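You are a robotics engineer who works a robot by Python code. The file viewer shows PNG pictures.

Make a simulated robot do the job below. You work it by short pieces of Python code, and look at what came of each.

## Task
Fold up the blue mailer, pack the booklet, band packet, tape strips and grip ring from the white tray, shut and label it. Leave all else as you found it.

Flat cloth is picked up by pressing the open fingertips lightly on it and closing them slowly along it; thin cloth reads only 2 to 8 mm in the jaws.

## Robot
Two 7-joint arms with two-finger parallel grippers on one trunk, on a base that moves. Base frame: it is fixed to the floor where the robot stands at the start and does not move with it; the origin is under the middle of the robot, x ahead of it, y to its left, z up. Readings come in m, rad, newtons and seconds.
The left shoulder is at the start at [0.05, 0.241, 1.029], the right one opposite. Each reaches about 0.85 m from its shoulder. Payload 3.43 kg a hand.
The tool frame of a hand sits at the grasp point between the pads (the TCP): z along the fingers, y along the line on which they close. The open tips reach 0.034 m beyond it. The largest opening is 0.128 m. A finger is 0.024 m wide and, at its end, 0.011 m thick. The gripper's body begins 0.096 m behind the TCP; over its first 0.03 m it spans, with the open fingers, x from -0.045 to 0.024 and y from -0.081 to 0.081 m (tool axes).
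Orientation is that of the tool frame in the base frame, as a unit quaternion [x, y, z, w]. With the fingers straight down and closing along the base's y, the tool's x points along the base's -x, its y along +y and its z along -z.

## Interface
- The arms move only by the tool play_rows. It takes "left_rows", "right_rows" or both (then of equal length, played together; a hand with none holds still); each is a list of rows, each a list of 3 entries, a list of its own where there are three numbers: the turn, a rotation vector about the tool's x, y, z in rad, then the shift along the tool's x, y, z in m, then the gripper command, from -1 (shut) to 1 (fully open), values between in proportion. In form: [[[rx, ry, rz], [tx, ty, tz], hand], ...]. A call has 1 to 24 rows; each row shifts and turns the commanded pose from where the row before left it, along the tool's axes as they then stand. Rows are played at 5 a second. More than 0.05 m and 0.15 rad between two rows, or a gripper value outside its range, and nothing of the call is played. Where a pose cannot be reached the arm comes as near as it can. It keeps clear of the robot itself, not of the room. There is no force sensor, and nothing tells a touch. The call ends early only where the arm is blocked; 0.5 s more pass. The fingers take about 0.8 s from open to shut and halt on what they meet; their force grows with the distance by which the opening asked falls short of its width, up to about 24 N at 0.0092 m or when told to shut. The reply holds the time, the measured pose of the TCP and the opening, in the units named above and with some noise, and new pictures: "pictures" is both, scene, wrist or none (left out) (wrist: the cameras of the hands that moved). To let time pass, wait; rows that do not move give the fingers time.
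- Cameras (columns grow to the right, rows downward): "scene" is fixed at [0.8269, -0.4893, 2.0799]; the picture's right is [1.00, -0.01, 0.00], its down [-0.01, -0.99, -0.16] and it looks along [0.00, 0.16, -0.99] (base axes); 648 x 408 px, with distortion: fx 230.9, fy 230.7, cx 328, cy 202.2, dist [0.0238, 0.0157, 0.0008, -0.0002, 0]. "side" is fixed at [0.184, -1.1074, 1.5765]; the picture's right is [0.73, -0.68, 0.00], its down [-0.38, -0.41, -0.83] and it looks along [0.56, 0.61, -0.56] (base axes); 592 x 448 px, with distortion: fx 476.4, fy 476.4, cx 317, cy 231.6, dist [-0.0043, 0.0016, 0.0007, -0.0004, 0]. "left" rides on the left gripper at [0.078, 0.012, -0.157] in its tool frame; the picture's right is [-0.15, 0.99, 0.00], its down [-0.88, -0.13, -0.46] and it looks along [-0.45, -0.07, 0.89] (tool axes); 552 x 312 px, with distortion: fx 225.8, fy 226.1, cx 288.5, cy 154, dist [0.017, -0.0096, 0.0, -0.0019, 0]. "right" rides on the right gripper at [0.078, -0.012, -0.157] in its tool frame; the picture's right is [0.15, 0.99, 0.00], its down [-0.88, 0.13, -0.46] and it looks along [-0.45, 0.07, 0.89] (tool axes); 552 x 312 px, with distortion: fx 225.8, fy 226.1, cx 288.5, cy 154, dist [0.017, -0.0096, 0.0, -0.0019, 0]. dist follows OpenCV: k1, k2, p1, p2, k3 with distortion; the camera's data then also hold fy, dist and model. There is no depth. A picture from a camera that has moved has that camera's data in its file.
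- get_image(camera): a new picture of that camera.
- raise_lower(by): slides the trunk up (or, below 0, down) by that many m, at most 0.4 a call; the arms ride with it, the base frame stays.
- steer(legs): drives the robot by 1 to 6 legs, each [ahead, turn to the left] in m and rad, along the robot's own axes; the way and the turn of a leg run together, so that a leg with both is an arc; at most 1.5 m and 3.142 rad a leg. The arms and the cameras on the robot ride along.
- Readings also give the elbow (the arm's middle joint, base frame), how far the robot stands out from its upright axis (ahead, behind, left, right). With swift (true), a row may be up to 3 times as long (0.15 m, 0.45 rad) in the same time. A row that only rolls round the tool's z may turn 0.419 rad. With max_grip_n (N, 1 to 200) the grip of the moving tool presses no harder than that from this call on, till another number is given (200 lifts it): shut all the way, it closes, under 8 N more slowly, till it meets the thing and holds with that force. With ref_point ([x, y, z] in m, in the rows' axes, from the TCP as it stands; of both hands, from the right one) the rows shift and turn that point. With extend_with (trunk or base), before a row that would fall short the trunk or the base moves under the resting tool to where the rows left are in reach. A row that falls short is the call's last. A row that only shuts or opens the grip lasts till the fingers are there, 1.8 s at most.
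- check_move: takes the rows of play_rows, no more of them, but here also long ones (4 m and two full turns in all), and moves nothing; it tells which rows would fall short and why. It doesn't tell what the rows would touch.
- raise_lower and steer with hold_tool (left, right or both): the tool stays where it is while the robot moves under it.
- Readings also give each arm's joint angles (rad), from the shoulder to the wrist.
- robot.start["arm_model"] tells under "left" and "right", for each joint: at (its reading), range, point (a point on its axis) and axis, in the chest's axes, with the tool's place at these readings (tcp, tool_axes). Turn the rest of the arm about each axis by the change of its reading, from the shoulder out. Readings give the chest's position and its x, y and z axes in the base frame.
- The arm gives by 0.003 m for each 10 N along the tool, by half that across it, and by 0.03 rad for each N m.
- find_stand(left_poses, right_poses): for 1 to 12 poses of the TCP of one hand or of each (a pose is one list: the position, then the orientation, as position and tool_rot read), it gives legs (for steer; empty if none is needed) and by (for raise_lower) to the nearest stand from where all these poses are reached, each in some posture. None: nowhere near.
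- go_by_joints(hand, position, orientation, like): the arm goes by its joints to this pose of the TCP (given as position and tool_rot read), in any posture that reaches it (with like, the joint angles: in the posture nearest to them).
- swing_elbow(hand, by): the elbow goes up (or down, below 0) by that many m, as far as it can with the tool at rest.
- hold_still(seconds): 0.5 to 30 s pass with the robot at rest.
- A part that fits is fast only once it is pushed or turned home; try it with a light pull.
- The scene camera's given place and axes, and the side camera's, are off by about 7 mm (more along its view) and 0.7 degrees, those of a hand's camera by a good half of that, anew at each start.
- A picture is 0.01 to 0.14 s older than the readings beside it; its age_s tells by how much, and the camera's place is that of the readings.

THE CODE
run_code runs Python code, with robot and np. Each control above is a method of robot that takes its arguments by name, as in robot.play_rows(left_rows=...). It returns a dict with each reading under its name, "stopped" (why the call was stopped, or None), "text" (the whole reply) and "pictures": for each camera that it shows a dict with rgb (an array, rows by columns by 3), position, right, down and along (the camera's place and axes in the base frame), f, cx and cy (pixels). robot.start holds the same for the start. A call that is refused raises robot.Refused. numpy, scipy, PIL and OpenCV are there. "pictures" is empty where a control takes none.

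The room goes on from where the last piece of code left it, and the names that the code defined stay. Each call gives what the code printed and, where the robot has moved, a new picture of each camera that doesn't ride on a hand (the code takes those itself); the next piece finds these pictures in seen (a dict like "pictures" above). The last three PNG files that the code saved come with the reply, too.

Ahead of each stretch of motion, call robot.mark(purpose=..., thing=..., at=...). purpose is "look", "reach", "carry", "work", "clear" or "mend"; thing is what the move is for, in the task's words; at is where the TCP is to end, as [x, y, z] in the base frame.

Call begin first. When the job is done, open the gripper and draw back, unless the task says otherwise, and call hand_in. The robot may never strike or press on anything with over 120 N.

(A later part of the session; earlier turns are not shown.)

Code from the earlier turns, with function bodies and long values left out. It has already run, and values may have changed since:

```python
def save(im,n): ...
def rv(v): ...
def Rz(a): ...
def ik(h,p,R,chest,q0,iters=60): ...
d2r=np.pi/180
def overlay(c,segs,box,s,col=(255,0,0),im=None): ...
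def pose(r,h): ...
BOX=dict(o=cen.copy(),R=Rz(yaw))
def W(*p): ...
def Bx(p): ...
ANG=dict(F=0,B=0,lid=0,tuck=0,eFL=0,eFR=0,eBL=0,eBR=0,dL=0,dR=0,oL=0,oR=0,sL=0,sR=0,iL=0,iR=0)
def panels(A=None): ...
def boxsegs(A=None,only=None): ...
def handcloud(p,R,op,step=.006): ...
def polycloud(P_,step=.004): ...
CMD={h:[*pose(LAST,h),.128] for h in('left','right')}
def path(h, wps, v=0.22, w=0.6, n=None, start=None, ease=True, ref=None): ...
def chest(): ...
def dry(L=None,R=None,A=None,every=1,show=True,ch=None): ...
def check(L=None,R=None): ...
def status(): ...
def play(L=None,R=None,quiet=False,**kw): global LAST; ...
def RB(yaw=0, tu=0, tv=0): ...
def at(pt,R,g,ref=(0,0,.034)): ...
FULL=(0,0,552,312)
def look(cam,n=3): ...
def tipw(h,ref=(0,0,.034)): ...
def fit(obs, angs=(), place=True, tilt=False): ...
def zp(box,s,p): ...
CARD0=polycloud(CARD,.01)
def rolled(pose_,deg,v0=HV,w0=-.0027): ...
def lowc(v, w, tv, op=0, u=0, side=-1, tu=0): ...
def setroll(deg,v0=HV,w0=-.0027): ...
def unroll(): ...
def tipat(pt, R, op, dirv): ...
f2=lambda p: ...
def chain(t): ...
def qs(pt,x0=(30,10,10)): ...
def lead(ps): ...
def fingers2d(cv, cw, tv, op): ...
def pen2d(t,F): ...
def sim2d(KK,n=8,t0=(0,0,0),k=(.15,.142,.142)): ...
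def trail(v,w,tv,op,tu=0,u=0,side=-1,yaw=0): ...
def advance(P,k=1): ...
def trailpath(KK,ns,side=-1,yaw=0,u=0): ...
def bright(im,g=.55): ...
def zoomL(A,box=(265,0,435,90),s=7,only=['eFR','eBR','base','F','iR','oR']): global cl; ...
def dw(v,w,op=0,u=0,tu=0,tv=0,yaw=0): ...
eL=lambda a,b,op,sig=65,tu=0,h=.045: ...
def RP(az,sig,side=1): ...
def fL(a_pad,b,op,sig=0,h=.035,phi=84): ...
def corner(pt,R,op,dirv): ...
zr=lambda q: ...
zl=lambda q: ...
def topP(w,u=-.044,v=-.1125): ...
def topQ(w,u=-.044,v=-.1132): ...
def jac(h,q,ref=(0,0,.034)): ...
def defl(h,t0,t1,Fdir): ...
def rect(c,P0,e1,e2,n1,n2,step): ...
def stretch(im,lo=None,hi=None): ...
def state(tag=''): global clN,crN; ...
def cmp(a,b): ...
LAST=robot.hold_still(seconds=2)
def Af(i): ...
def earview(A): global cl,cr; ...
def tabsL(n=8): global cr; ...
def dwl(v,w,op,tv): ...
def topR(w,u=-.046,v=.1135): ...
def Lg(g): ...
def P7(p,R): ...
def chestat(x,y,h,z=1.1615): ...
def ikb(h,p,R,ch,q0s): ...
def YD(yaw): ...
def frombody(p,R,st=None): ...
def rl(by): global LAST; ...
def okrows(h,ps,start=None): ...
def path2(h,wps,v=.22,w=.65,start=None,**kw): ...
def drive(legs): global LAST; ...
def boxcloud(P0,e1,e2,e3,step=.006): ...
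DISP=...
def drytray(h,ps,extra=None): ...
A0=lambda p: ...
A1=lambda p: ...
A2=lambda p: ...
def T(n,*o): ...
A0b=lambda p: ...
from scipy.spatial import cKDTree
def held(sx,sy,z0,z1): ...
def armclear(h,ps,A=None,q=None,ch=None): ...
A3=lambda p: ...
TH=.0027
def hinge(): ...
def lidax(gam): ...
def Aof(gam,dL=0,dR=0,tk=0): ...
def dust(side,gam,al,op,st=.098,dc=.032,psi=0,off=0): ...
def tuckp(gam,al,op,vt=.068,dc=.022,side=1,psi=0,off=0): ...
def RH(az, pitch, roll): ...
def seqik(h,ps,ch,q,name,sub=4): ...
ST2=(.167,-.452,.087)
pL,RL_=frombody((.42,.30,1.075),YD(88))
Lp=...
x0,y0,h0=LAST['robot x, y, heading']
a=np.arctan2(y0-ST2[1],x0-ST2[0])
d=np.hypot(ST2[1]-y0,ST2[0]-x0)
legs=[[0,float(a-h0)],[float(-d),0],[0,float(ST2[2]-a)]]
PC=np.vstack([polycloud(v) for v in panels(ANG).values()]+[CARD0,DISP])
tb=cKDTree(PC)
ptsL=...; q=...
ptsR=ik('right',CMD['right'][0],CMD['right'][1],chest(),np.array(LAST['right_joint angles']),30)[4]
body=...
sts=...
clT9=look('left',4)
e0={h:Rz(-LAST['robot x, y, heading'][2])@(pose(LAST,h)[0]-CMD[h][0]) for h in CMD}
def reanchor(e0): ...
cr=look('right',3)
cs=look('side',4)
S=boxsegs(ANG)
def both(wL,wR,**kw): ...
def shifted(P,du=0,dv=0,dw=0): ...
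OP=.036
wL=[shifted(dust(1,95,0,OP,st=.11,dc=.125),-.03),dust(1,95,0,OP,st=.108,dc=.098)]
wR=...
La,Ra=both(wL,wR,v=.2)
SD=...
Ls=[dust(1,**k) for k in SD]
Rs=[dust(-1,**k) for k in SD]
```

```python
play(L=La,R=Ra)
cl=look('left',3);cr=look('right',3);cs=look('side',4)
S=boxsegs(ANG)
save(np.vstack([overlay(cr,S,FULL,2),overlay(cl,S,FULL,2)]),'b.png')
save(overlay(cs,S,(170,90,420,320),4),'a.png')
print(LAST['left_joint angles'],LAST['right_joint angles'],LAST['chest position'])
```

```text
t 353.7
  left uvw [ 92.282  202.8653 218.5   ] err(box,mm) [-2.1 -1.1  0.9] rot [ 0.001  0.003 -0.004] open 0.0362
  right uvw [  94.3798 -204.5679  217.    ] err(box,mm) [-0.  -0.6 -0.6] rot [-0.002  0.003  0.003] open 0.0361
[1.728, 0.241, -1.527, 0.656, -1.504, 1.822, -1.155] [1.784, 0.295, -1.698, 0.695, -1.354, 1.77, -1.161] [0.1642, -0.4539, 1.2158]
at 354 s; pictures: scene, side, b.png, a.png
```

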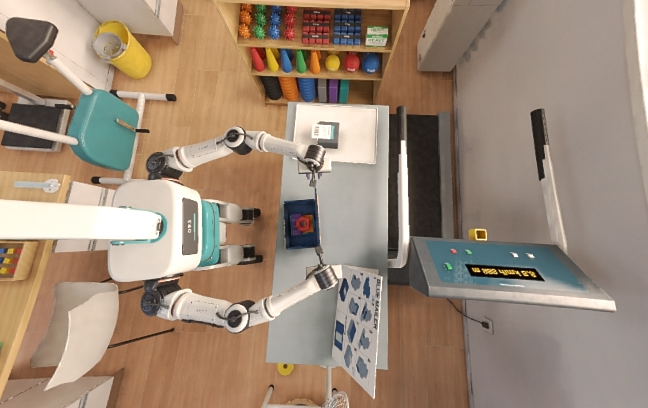

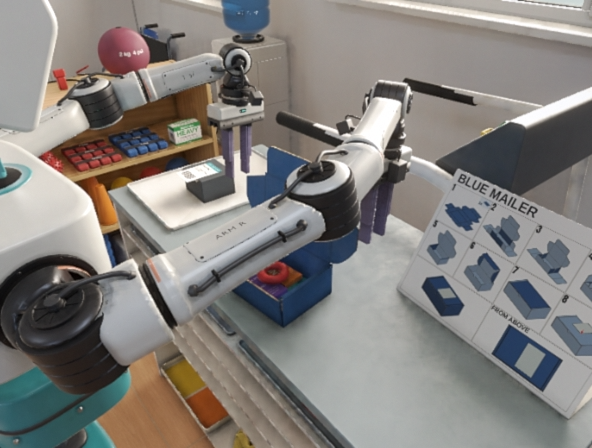

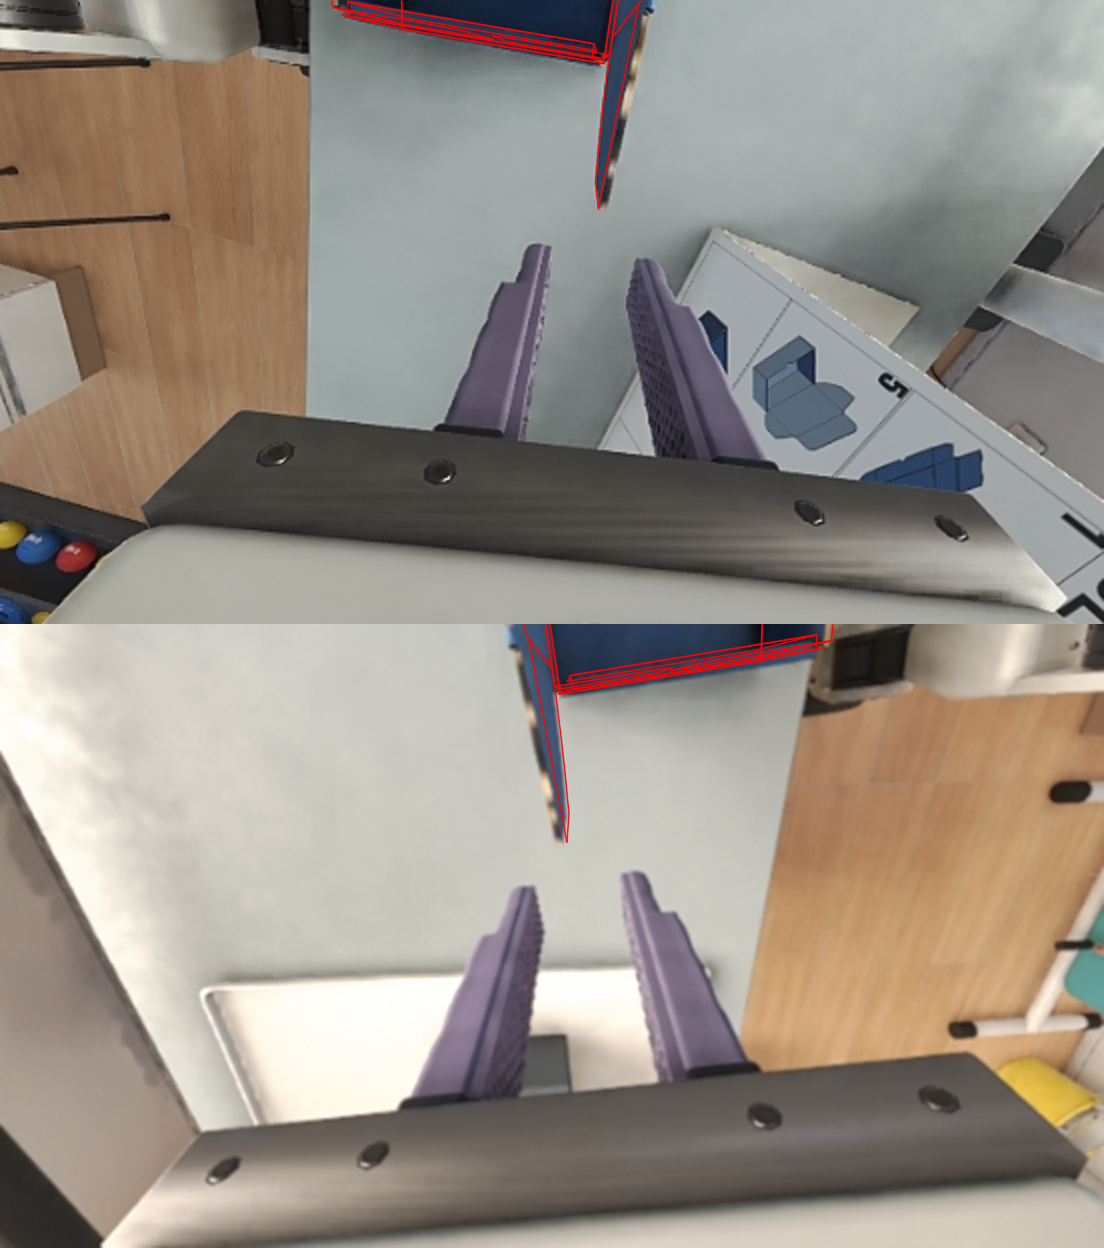

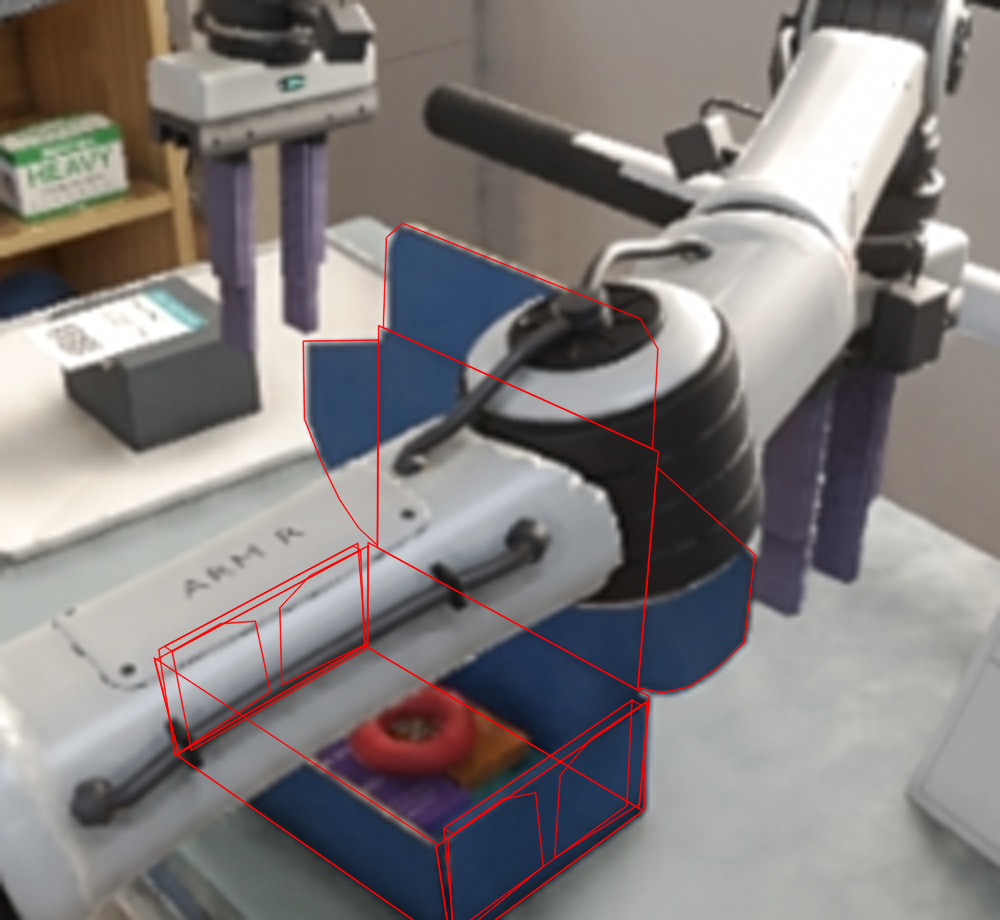

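```python
BOX['o']=BOX['o']+BOX['R']@np.array([.0008,0,0])
CL=np.array([.0022,0,-.001]);CR=np.array([-.0005,0,.0005])
def dL_(*a,**k): return shifted(dust(1,*a,**k),*CL)
def dR_(*a,**k): return shifted(dust(-1,*a,**k),*CR)
SD=[dict(gam=95,al=0,op=o,dc=d,st=s) for o,d,s in((.036,.089,.106),(.034,.074,.103),(.028,.058,.1),(.02,.044,.098),(.012,.035,.098),(.007,.032,.098),(.007,.032,.098))]
robot.mark(purpose='reach',thing='dust flaps of the blue mailer',at=list(map(float,dL_(**SD[-1])[0])))
play(L=[dL_(**k) for k in SD],R=[dR_(**k) for k in SD])
cl=look('left',3);cr=look('right',3);cs=look('side',4)
S=boxsegs(ANG)
save(np.hstack([overlay(cr,S,(220,0,380,240),4),overlay(cl,S,(200,0,360,240),4)]),'b.png')
save(np.hstack([overlay(cr,[],(220,0,380,240),4),overlay(cl,[],(200,0,360,240),4)]),'a.png')
```

```text
t 355.3
  left uvw [ 94.5747 137.2461 206.9   ] err(box,mm) [-1.1 -0.8  0.3] rot [ 0.003  0.004 -0.004] open 0.0067
  right uvw [  94.4807 -139.1977  208.1   ] err(box,mm) [ 1.5 -1.2  0. ] rot [-0.005  0.006  0.002] open 0.0081
at 355 s; pictures: scene, side, b.png, a.png
```

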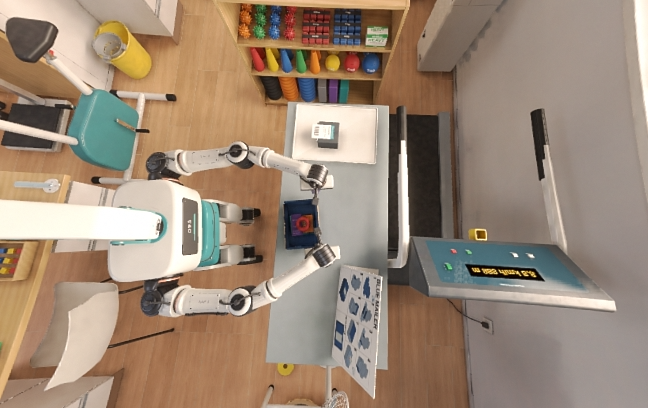

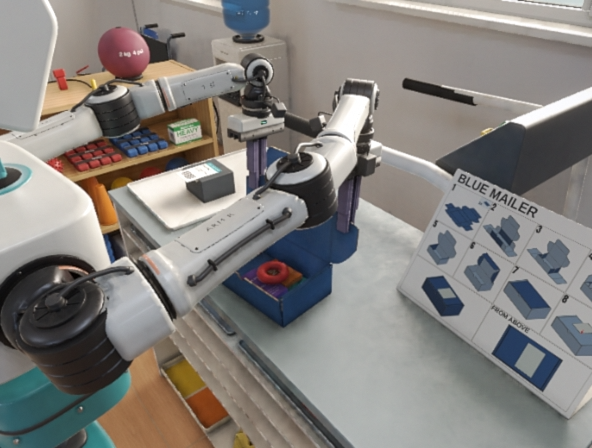

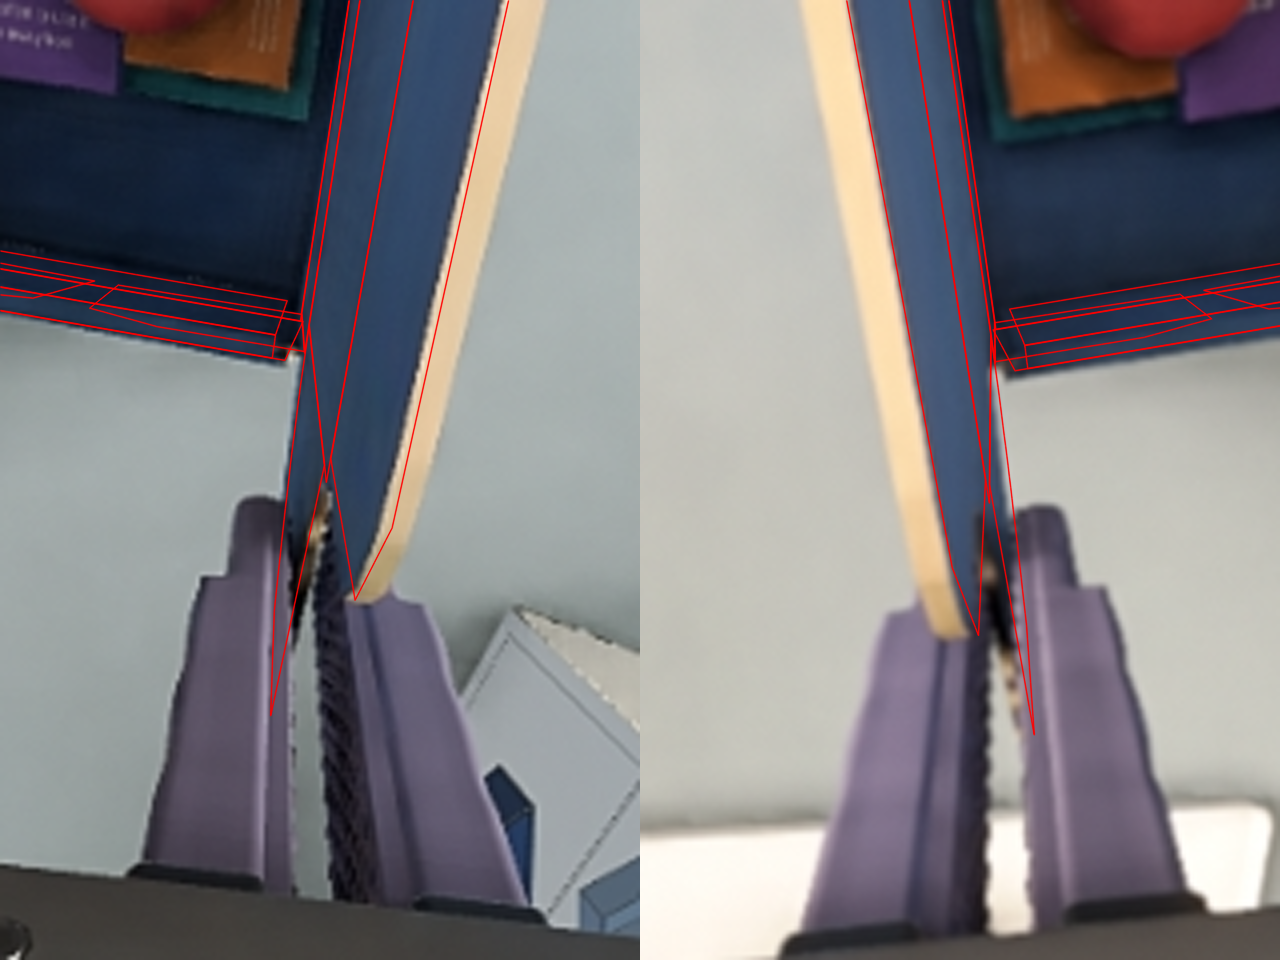

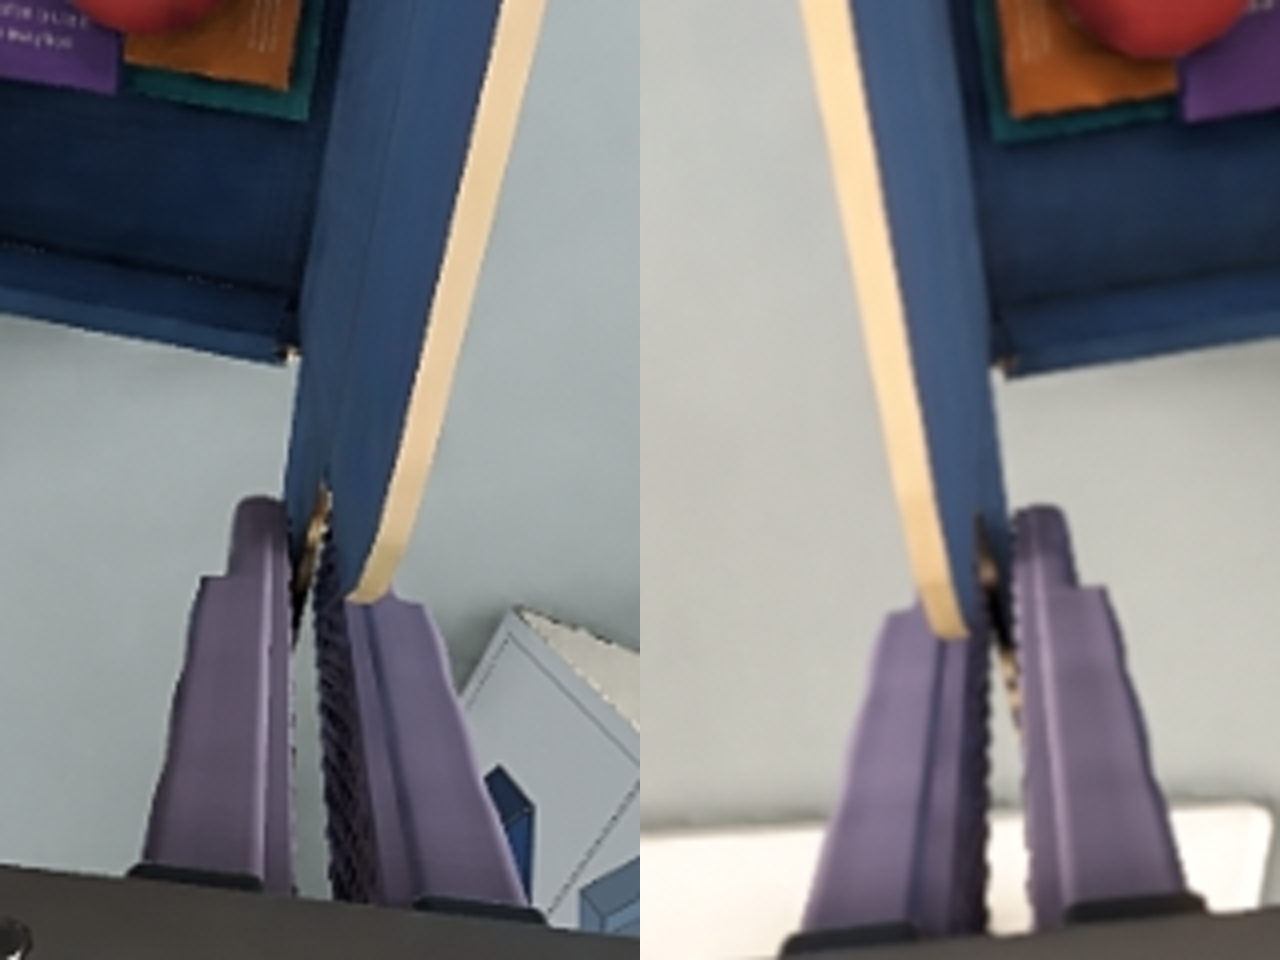

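```python
BOX['o']=BOX['o']+BOX['R']@np.array([0,.0007,0])
CL=np.array([.0015,.0008,-.0005]);CR=np.array([-.001,.001,0])
als=[3,9]+list(np.linspace(16,93,12))+[97]
SD=[dict(gam=95,al=a,op=.007,off=.0015*min(1,a/30)) for a in als]
Ls=[dL_(**k) for k in SD];Rs=[dR_(**k) for k in SD]
robot.mark(purpose='work',thing='dust flaps of the blue mailer (fold in)',at=list(map(float,Ls[-1][0])))
play(L=Ls,R=Rs)
A=Aof(95,97,97)
cl=look('left',3);cr=look('right',3);cs=look('side',4)
S=boxsegs(A)
save(np.vstack([overlay(cr,S,FULL,2),overlay(cl,S,FULL,2)]),'b.png')
save(overlay(cs,S,(170,90,420,330),4),'a.png')
```

```text
t 358.8
  left uvw [ 60.4467 103.294  210.3   ] err(box,mm) [-1.6  0.5  0.3] rot [-0.003  0.009 -0.003] open 0.0073
  right uvw [  61.3207 -103.5694  209.9   ] err(box,mm) [ 1.8 -2.6 -0.6] rot [-0.001  0.001  0.001] open 0.0075
at 359 s; pictures: scene, side, b.png, a.png
```

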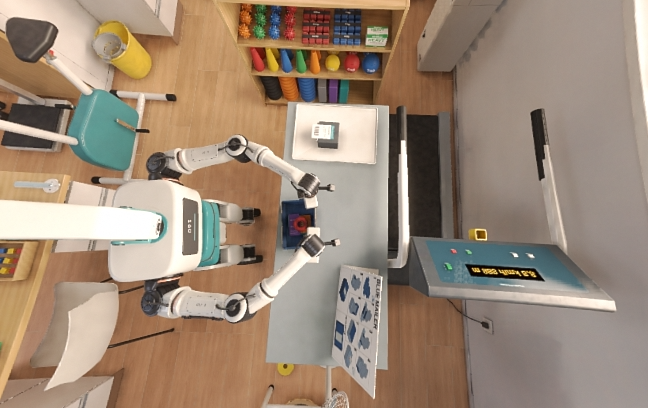

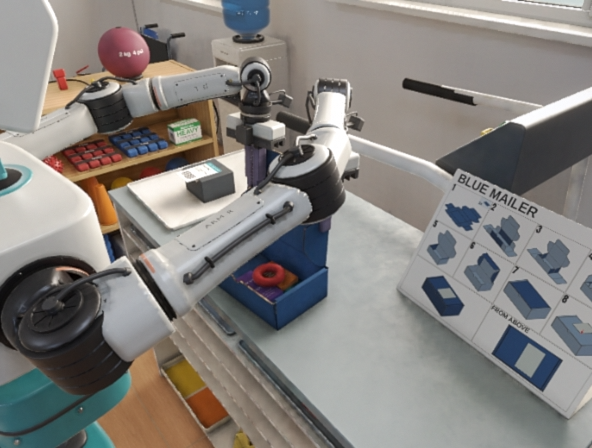

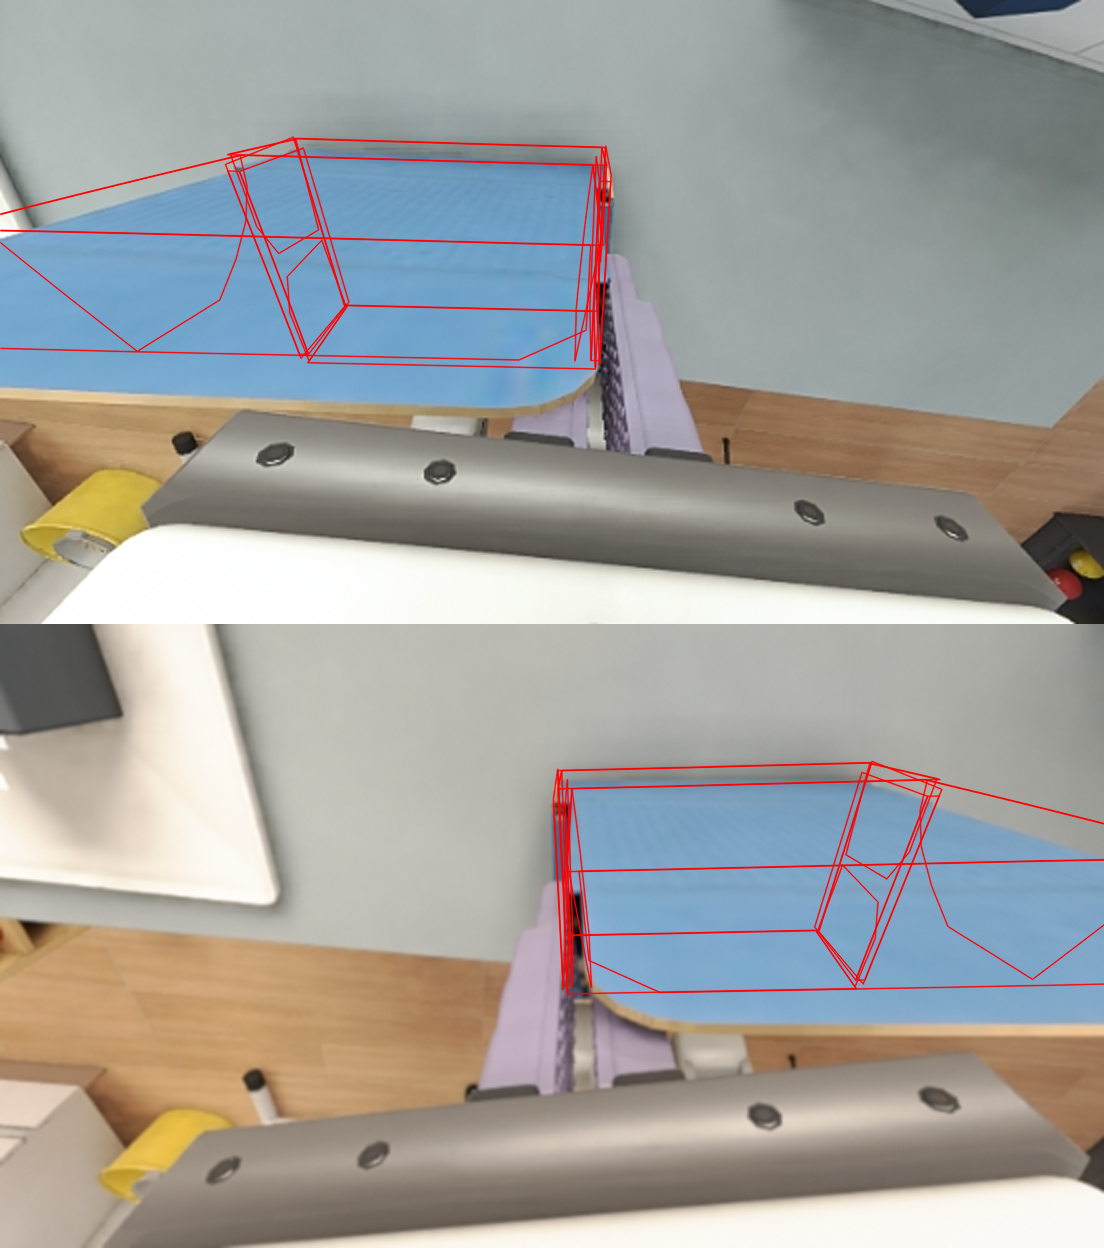

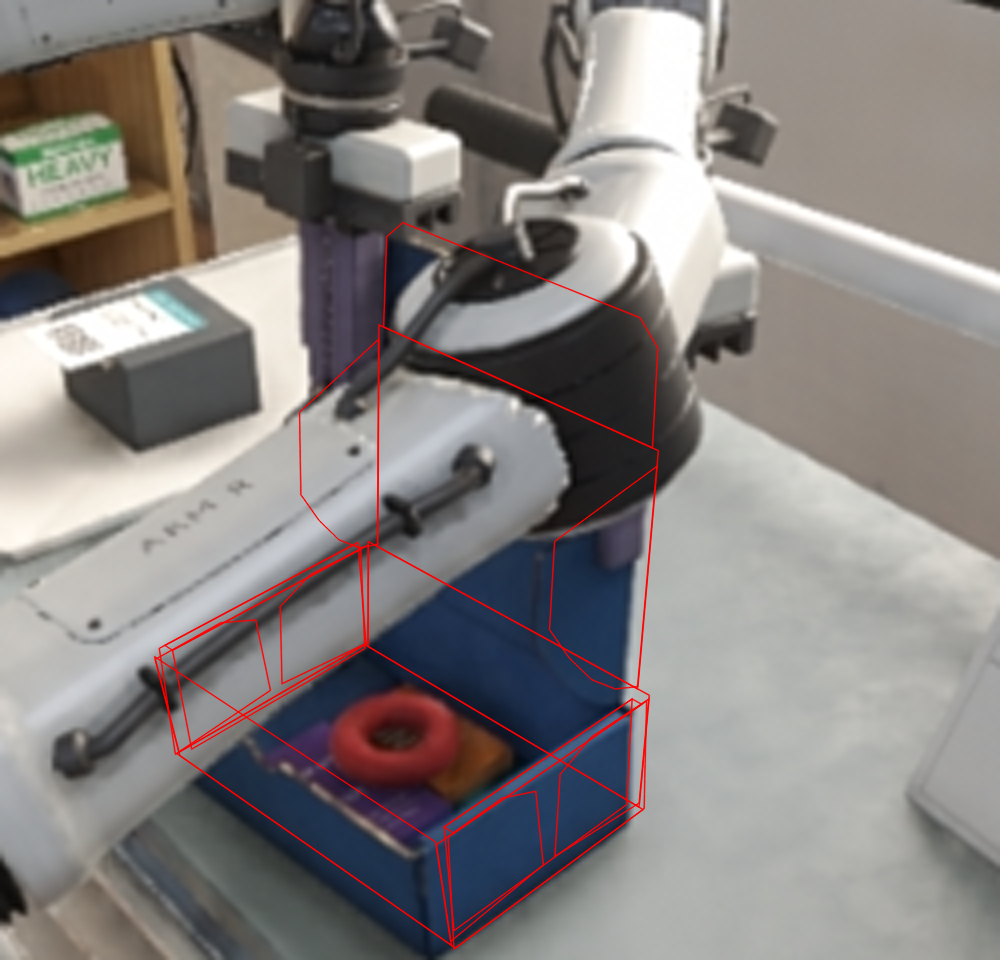

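```python
cs=look('side',6)
save(bright(overlay(cs,[],(205,205,345,340),8),.7),'a.png')
save(np.hstack([overlay(cr,[],(220,55,360,230),5),overlay(cl,[],(230,55,370,230),5)]),'b.png')
save(np.vstack([overlay(cr,[],FULL,2),overlay(cl,[],FULL,2)]),'c.png')
```

```text
at 359 s; pictures: a.png, b.png, c.png
```

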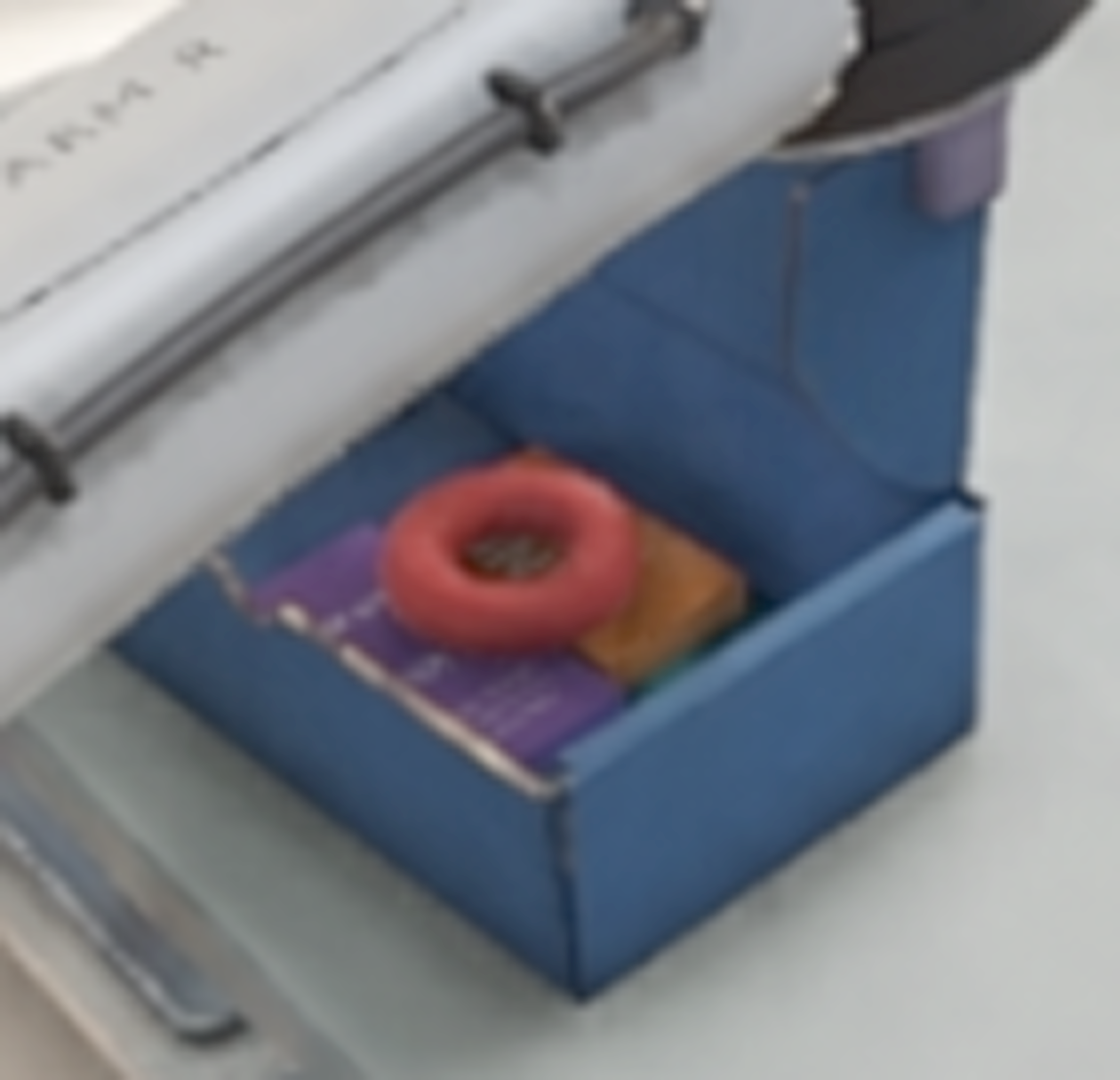

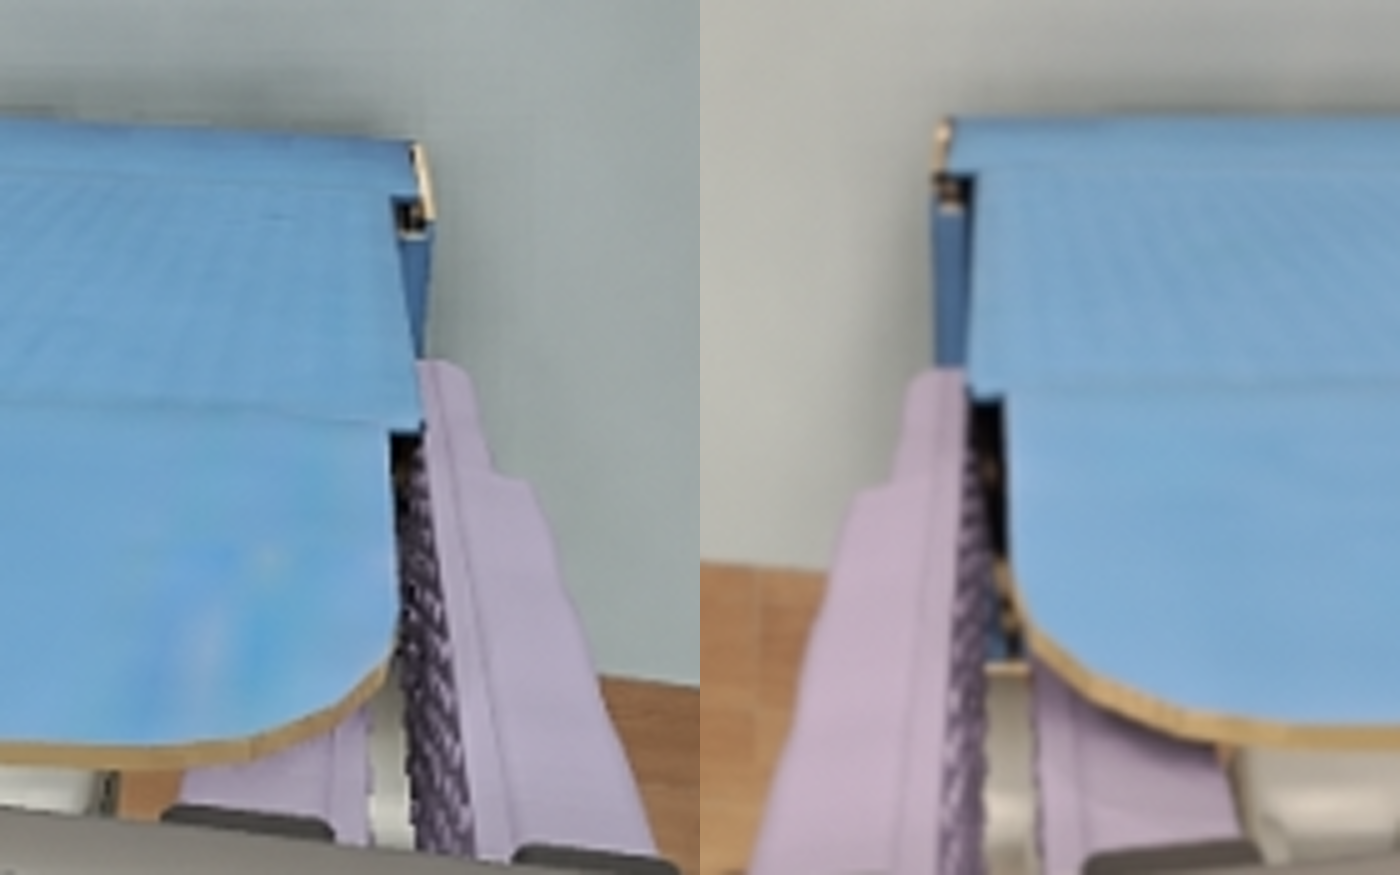

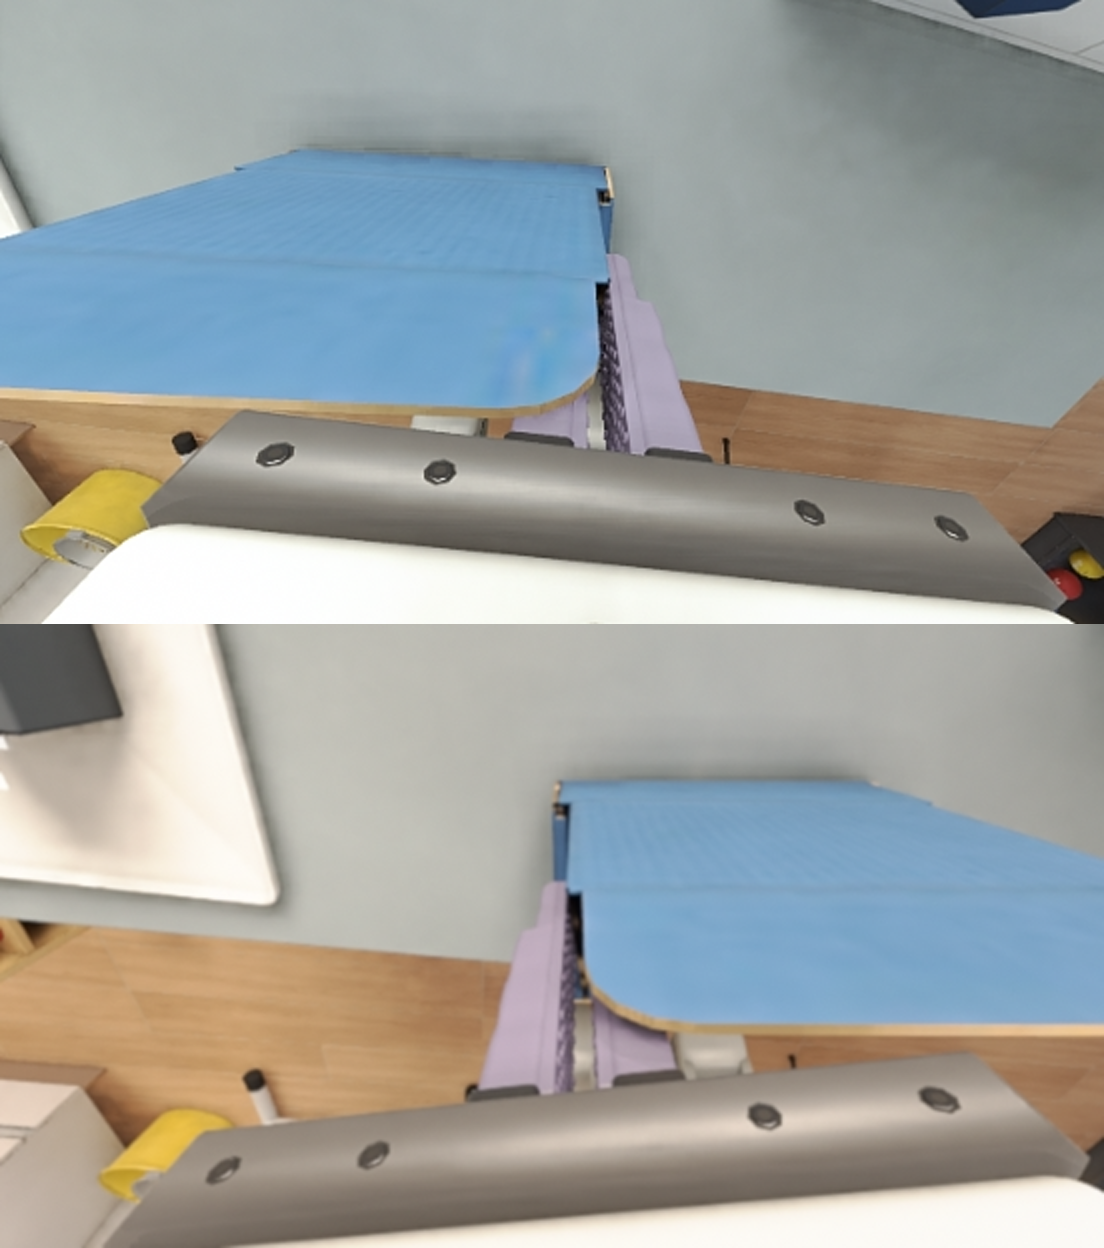

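```python
zR=lambda p:zp((220,55),5,p);zL=lambda p:zp((230,55),5,(p[0]-700,p[1]));zS=lambda p:zp((205,205),8,p);zF=lambda p:zp((0,0),2,p)
ANG.update(dL=95,dR=95)
obs=[(cr,'B',(.074,-.1145,-TH),zR((413,142))),(cr,'B',(.1505,-.1145,-TH),zR((416,198))),(cr,'lid',(.1505,-.106,-TH),zR((391,197))),(cr,'lid',(.297,-.106,-TH),zR((421,429))),
(cl,'B',(.074,.1145,-TH),zL((953,118))),(cl,'B',(.1505,.1145,-TH),zL((950,173))),(cl,'lid',(.1505,.106,-TH),zL((976,173))),(cl,'lid',(.297,.106,-TH),zL((971,397))),
(cr,'B',(.074,.1145,-TH),zF((293,151))),(cr,'B',(.1505,.1145,-TH),zF((235,169))),(cl,'B',(.074,-.1145,-TH),zF((871,158))),(cl,'B',(.1505,-.1145,-TH),zF((932,179))),
(cs,'base',(-.075,-.119,-.002),zS((583,1001))),(cs,'base',(.075,-.119,-.002),zS((977,733))),(cs,'dR',(.265,-.173,-TH/2),zS((800,190))),(cs,'dR',(.213,-.173,-TH/2),zS((793,365)))]
Bprev={k:v.copy() for k,v in BOX.items()}
fit(obs,angs=('B','lid','dR'))
status()
gam=180-ANG['B']-ANG['lid'];es,en=lidax(gam)
for h in CMD:
    t=tipw(h)/1e3-hinge();print(h,'s',t@es,'n',t@en,'v',t[1],gam)
S=boxsegs(ANG)
save(np.vstack([overlay(cr,S,FULL,2),overlay(cl,S,FULL,2)]),'b.png')
save(bright(overlay(cs,S,(205,205,345,340),8),.7),'a.png')
```

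```text
box [ 0.6641 -0.4111  0.8623] rotvec deg [0.     0.     3.5759] {'B': np.float64(85.7), 'lid': np.float64(-1.2), 'dR': np.float64(93.3)} res [-1.7 -0.6  0.3 -0.2 -1.5 -0.3 -1.6 -0.5  1.1  0.   0.1  0.1  1.8  0.1  1.7  0.   4.7 -0.9 -0.1  0.1 -4.4 -0.4 -0.3  0.1 -0.6  1.7 -0.2  0.2 -0.2
  0.6 -0.7  1. ]
  left uvw [ 71.4446 104.1921 210.3   ] err(box,mm) [-1.6  0.5  0.3] rot [-0.003  0.009 -0.003] open 0.0073
  right uvw [  77.4594 -102.5856  209.9   ] err(box,mm) [ 1.8 -2.6 -0.6] rot [-0.001  0.001  0.001] open 0.0075
left s 0.0985981817193998 n 0.021146242815486223 v 0.10405903862996212 95.51407821820163
right s 0.09877890004253005 n 0.014869950564178985 v -0.10268706258724923 95.51407821820163
at 359 s; pictures: b.png, a.png
```

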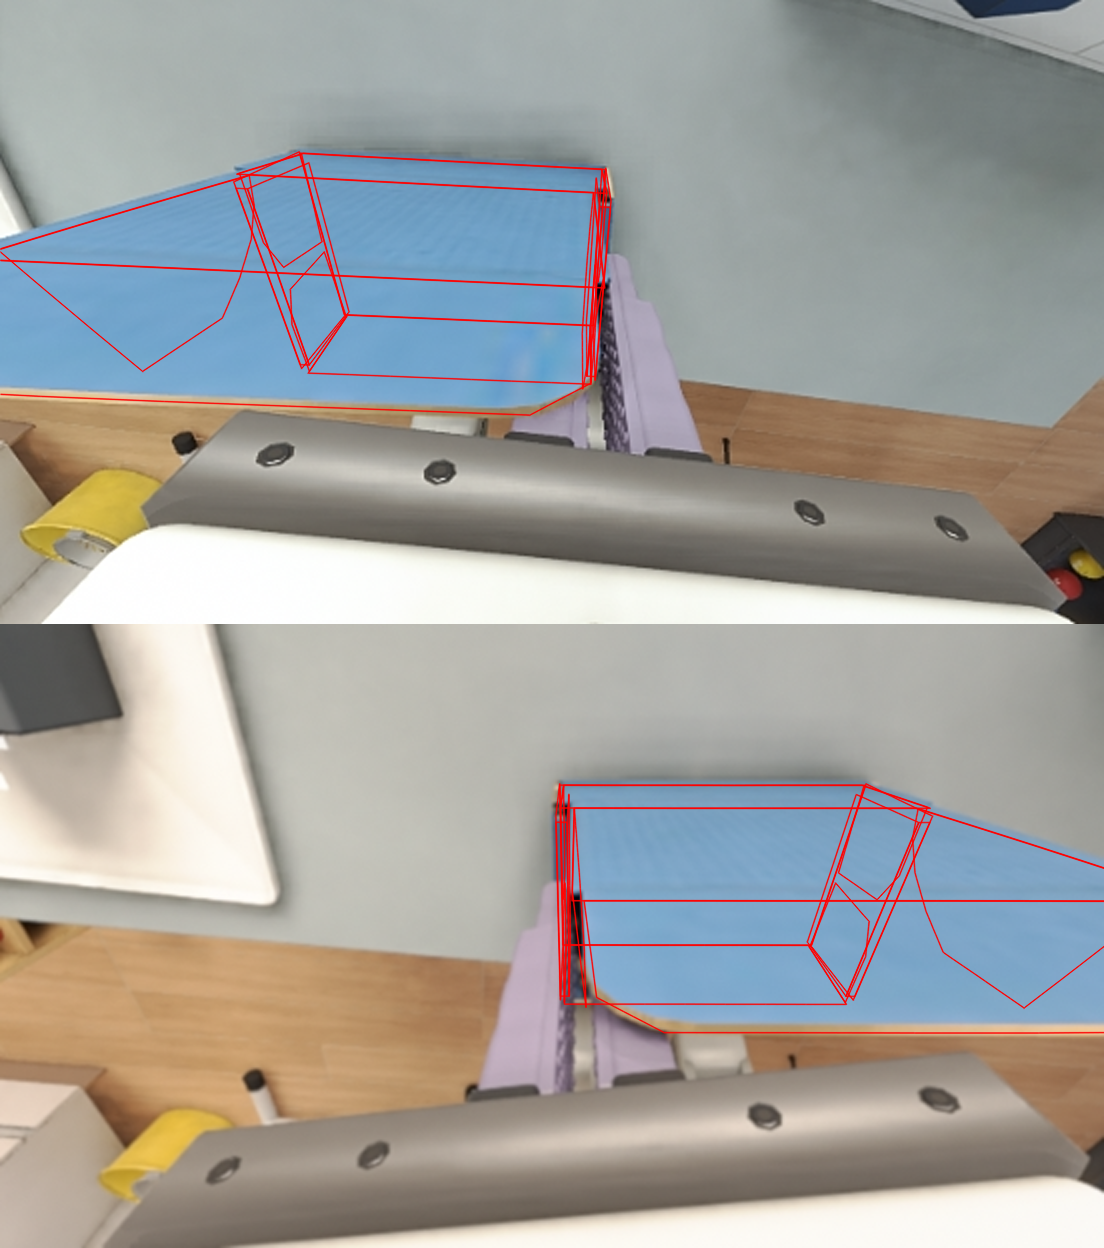

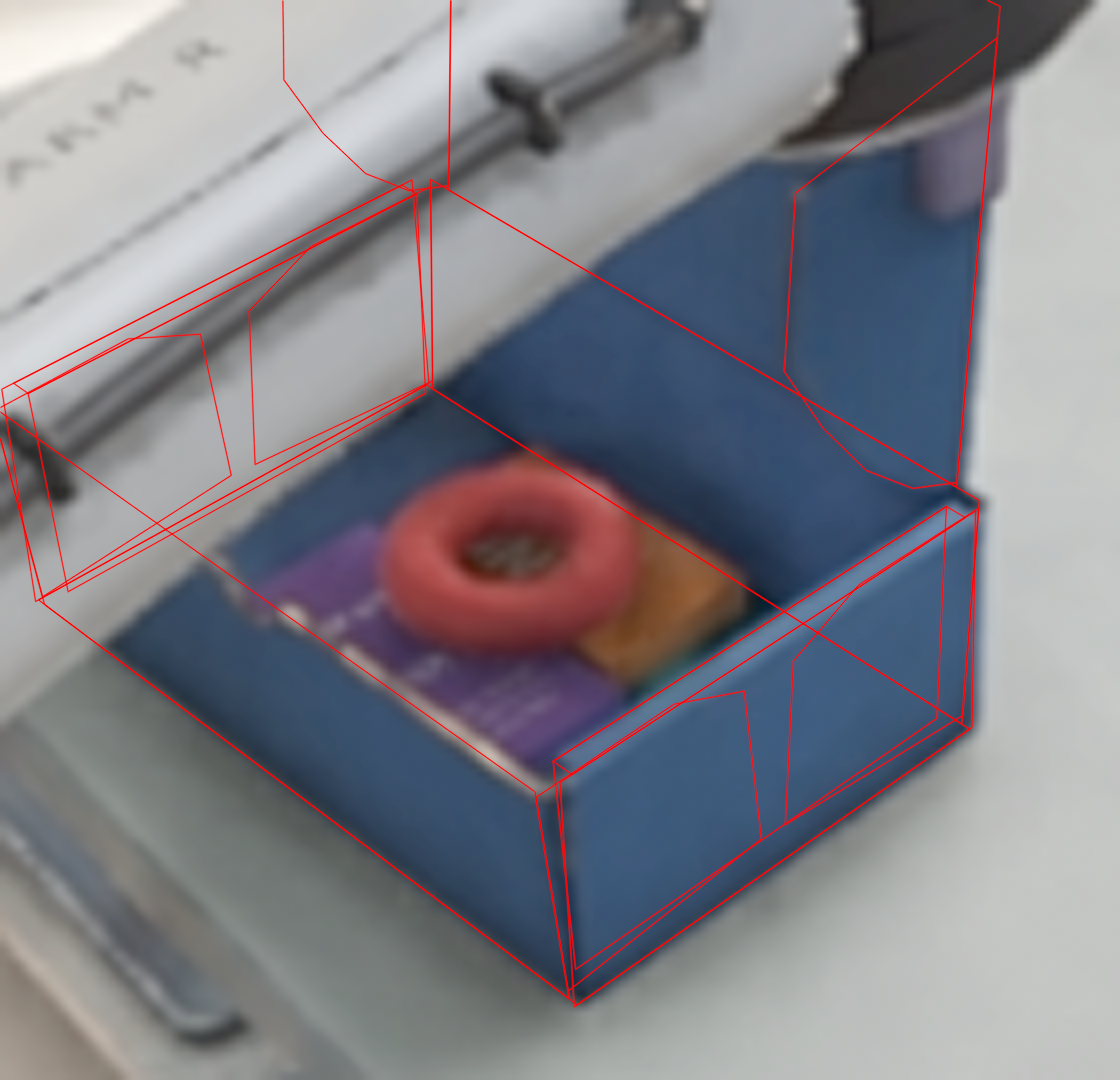

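```python
GAM0=gam
def rot_about(P,ax,c,ang):
    Q=rv(np.array(ax)*ang);return [c+Q@(P[0]-c),Q@P[1],P[2]]
P0={}
for h,dv in(('left',.0004),('right',-.0024)):
    p,R,_=CMD[h];P0[h]=[p+BOX['R']@np.array([0,dv,0]),Rz(-1.42*d2r)@R,0.]
HC=W(*hinge());VAX=BOX['R'][:,1].copy();UAX=BOX['R'][:,0].copy()
def lidpose(h,g,du=0,op=0):
    P=rot_about(P0[h],VAX,HC,-(GAM0-g)*d2r);return [P[0]+UAX*du,P[1],op]
print(np.round(Bx(lidpose('left',40)[0])*1e3),np.round(Bx(dust(1,40,97,0,dc=.021)[0])*1e3))
robot.mark(purpose='work',thing='lid of the blue mailer (lower it with the dust flaps inside)',at=list(map(float,lidpose('left',37,.016)[0])))
play(L=[P0['left']],R=[P0['right']],max_grip_n=15)
gs=[94,91,87,83,79,75,71,67,64,62]
sl=lambda g:.016*(GAM0-g)/(GAM0-37)
play(L=[lidpose('left',g,sl(g)) for g in gs],R=[lidpose('right',g,sl(g)) for g in gs])
o1=BOX['o'].copy();BOX['o']=o1+UAX*sl(62)
ANG.update(Aof(62,97,97))
cl=look('left',3);cr=look('right',3);cs=look('side',4)
S=boxsegs(ANG)
save(np.vstack([overlay(cr,S,FULL,2),overlay(cl,S,FULL,2)]),'b.png')
save(bright(overlay(cs,S,(185,170,365,345),6),.7),'a.png')
```

```text
[-34. 104. 146.] [-35. 105. 145.]
t 360.1
  left uvw [ 71.9499 102.6576 211.3   ] err(box,mm) [-1.1 -1.4  1.3] rot [ 0.001  0.003 -0.004] open 0.0019
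  right uvw [  76.8731 -105.5549  209.8   ] err(box,mm) [ 1.2 -3.1 -0.7] rot [0.    0.005 0.002] open 0.0021
t 362.4
  left uvw [  7.3509 104.6906 184.7   ] err(box,mm) [-2.2  0.6  0.7] rot [0.003 0.007 0.004] open 0.0021
  right uvw [  12.2055 -104.6197  185.6   ] err(box,mm) [ 0.8 -2.2 -0.3] rot [0.004 0.007 0.005] open 0.0023
at 362 s; pictures: scene, side, b.png, a.png
```

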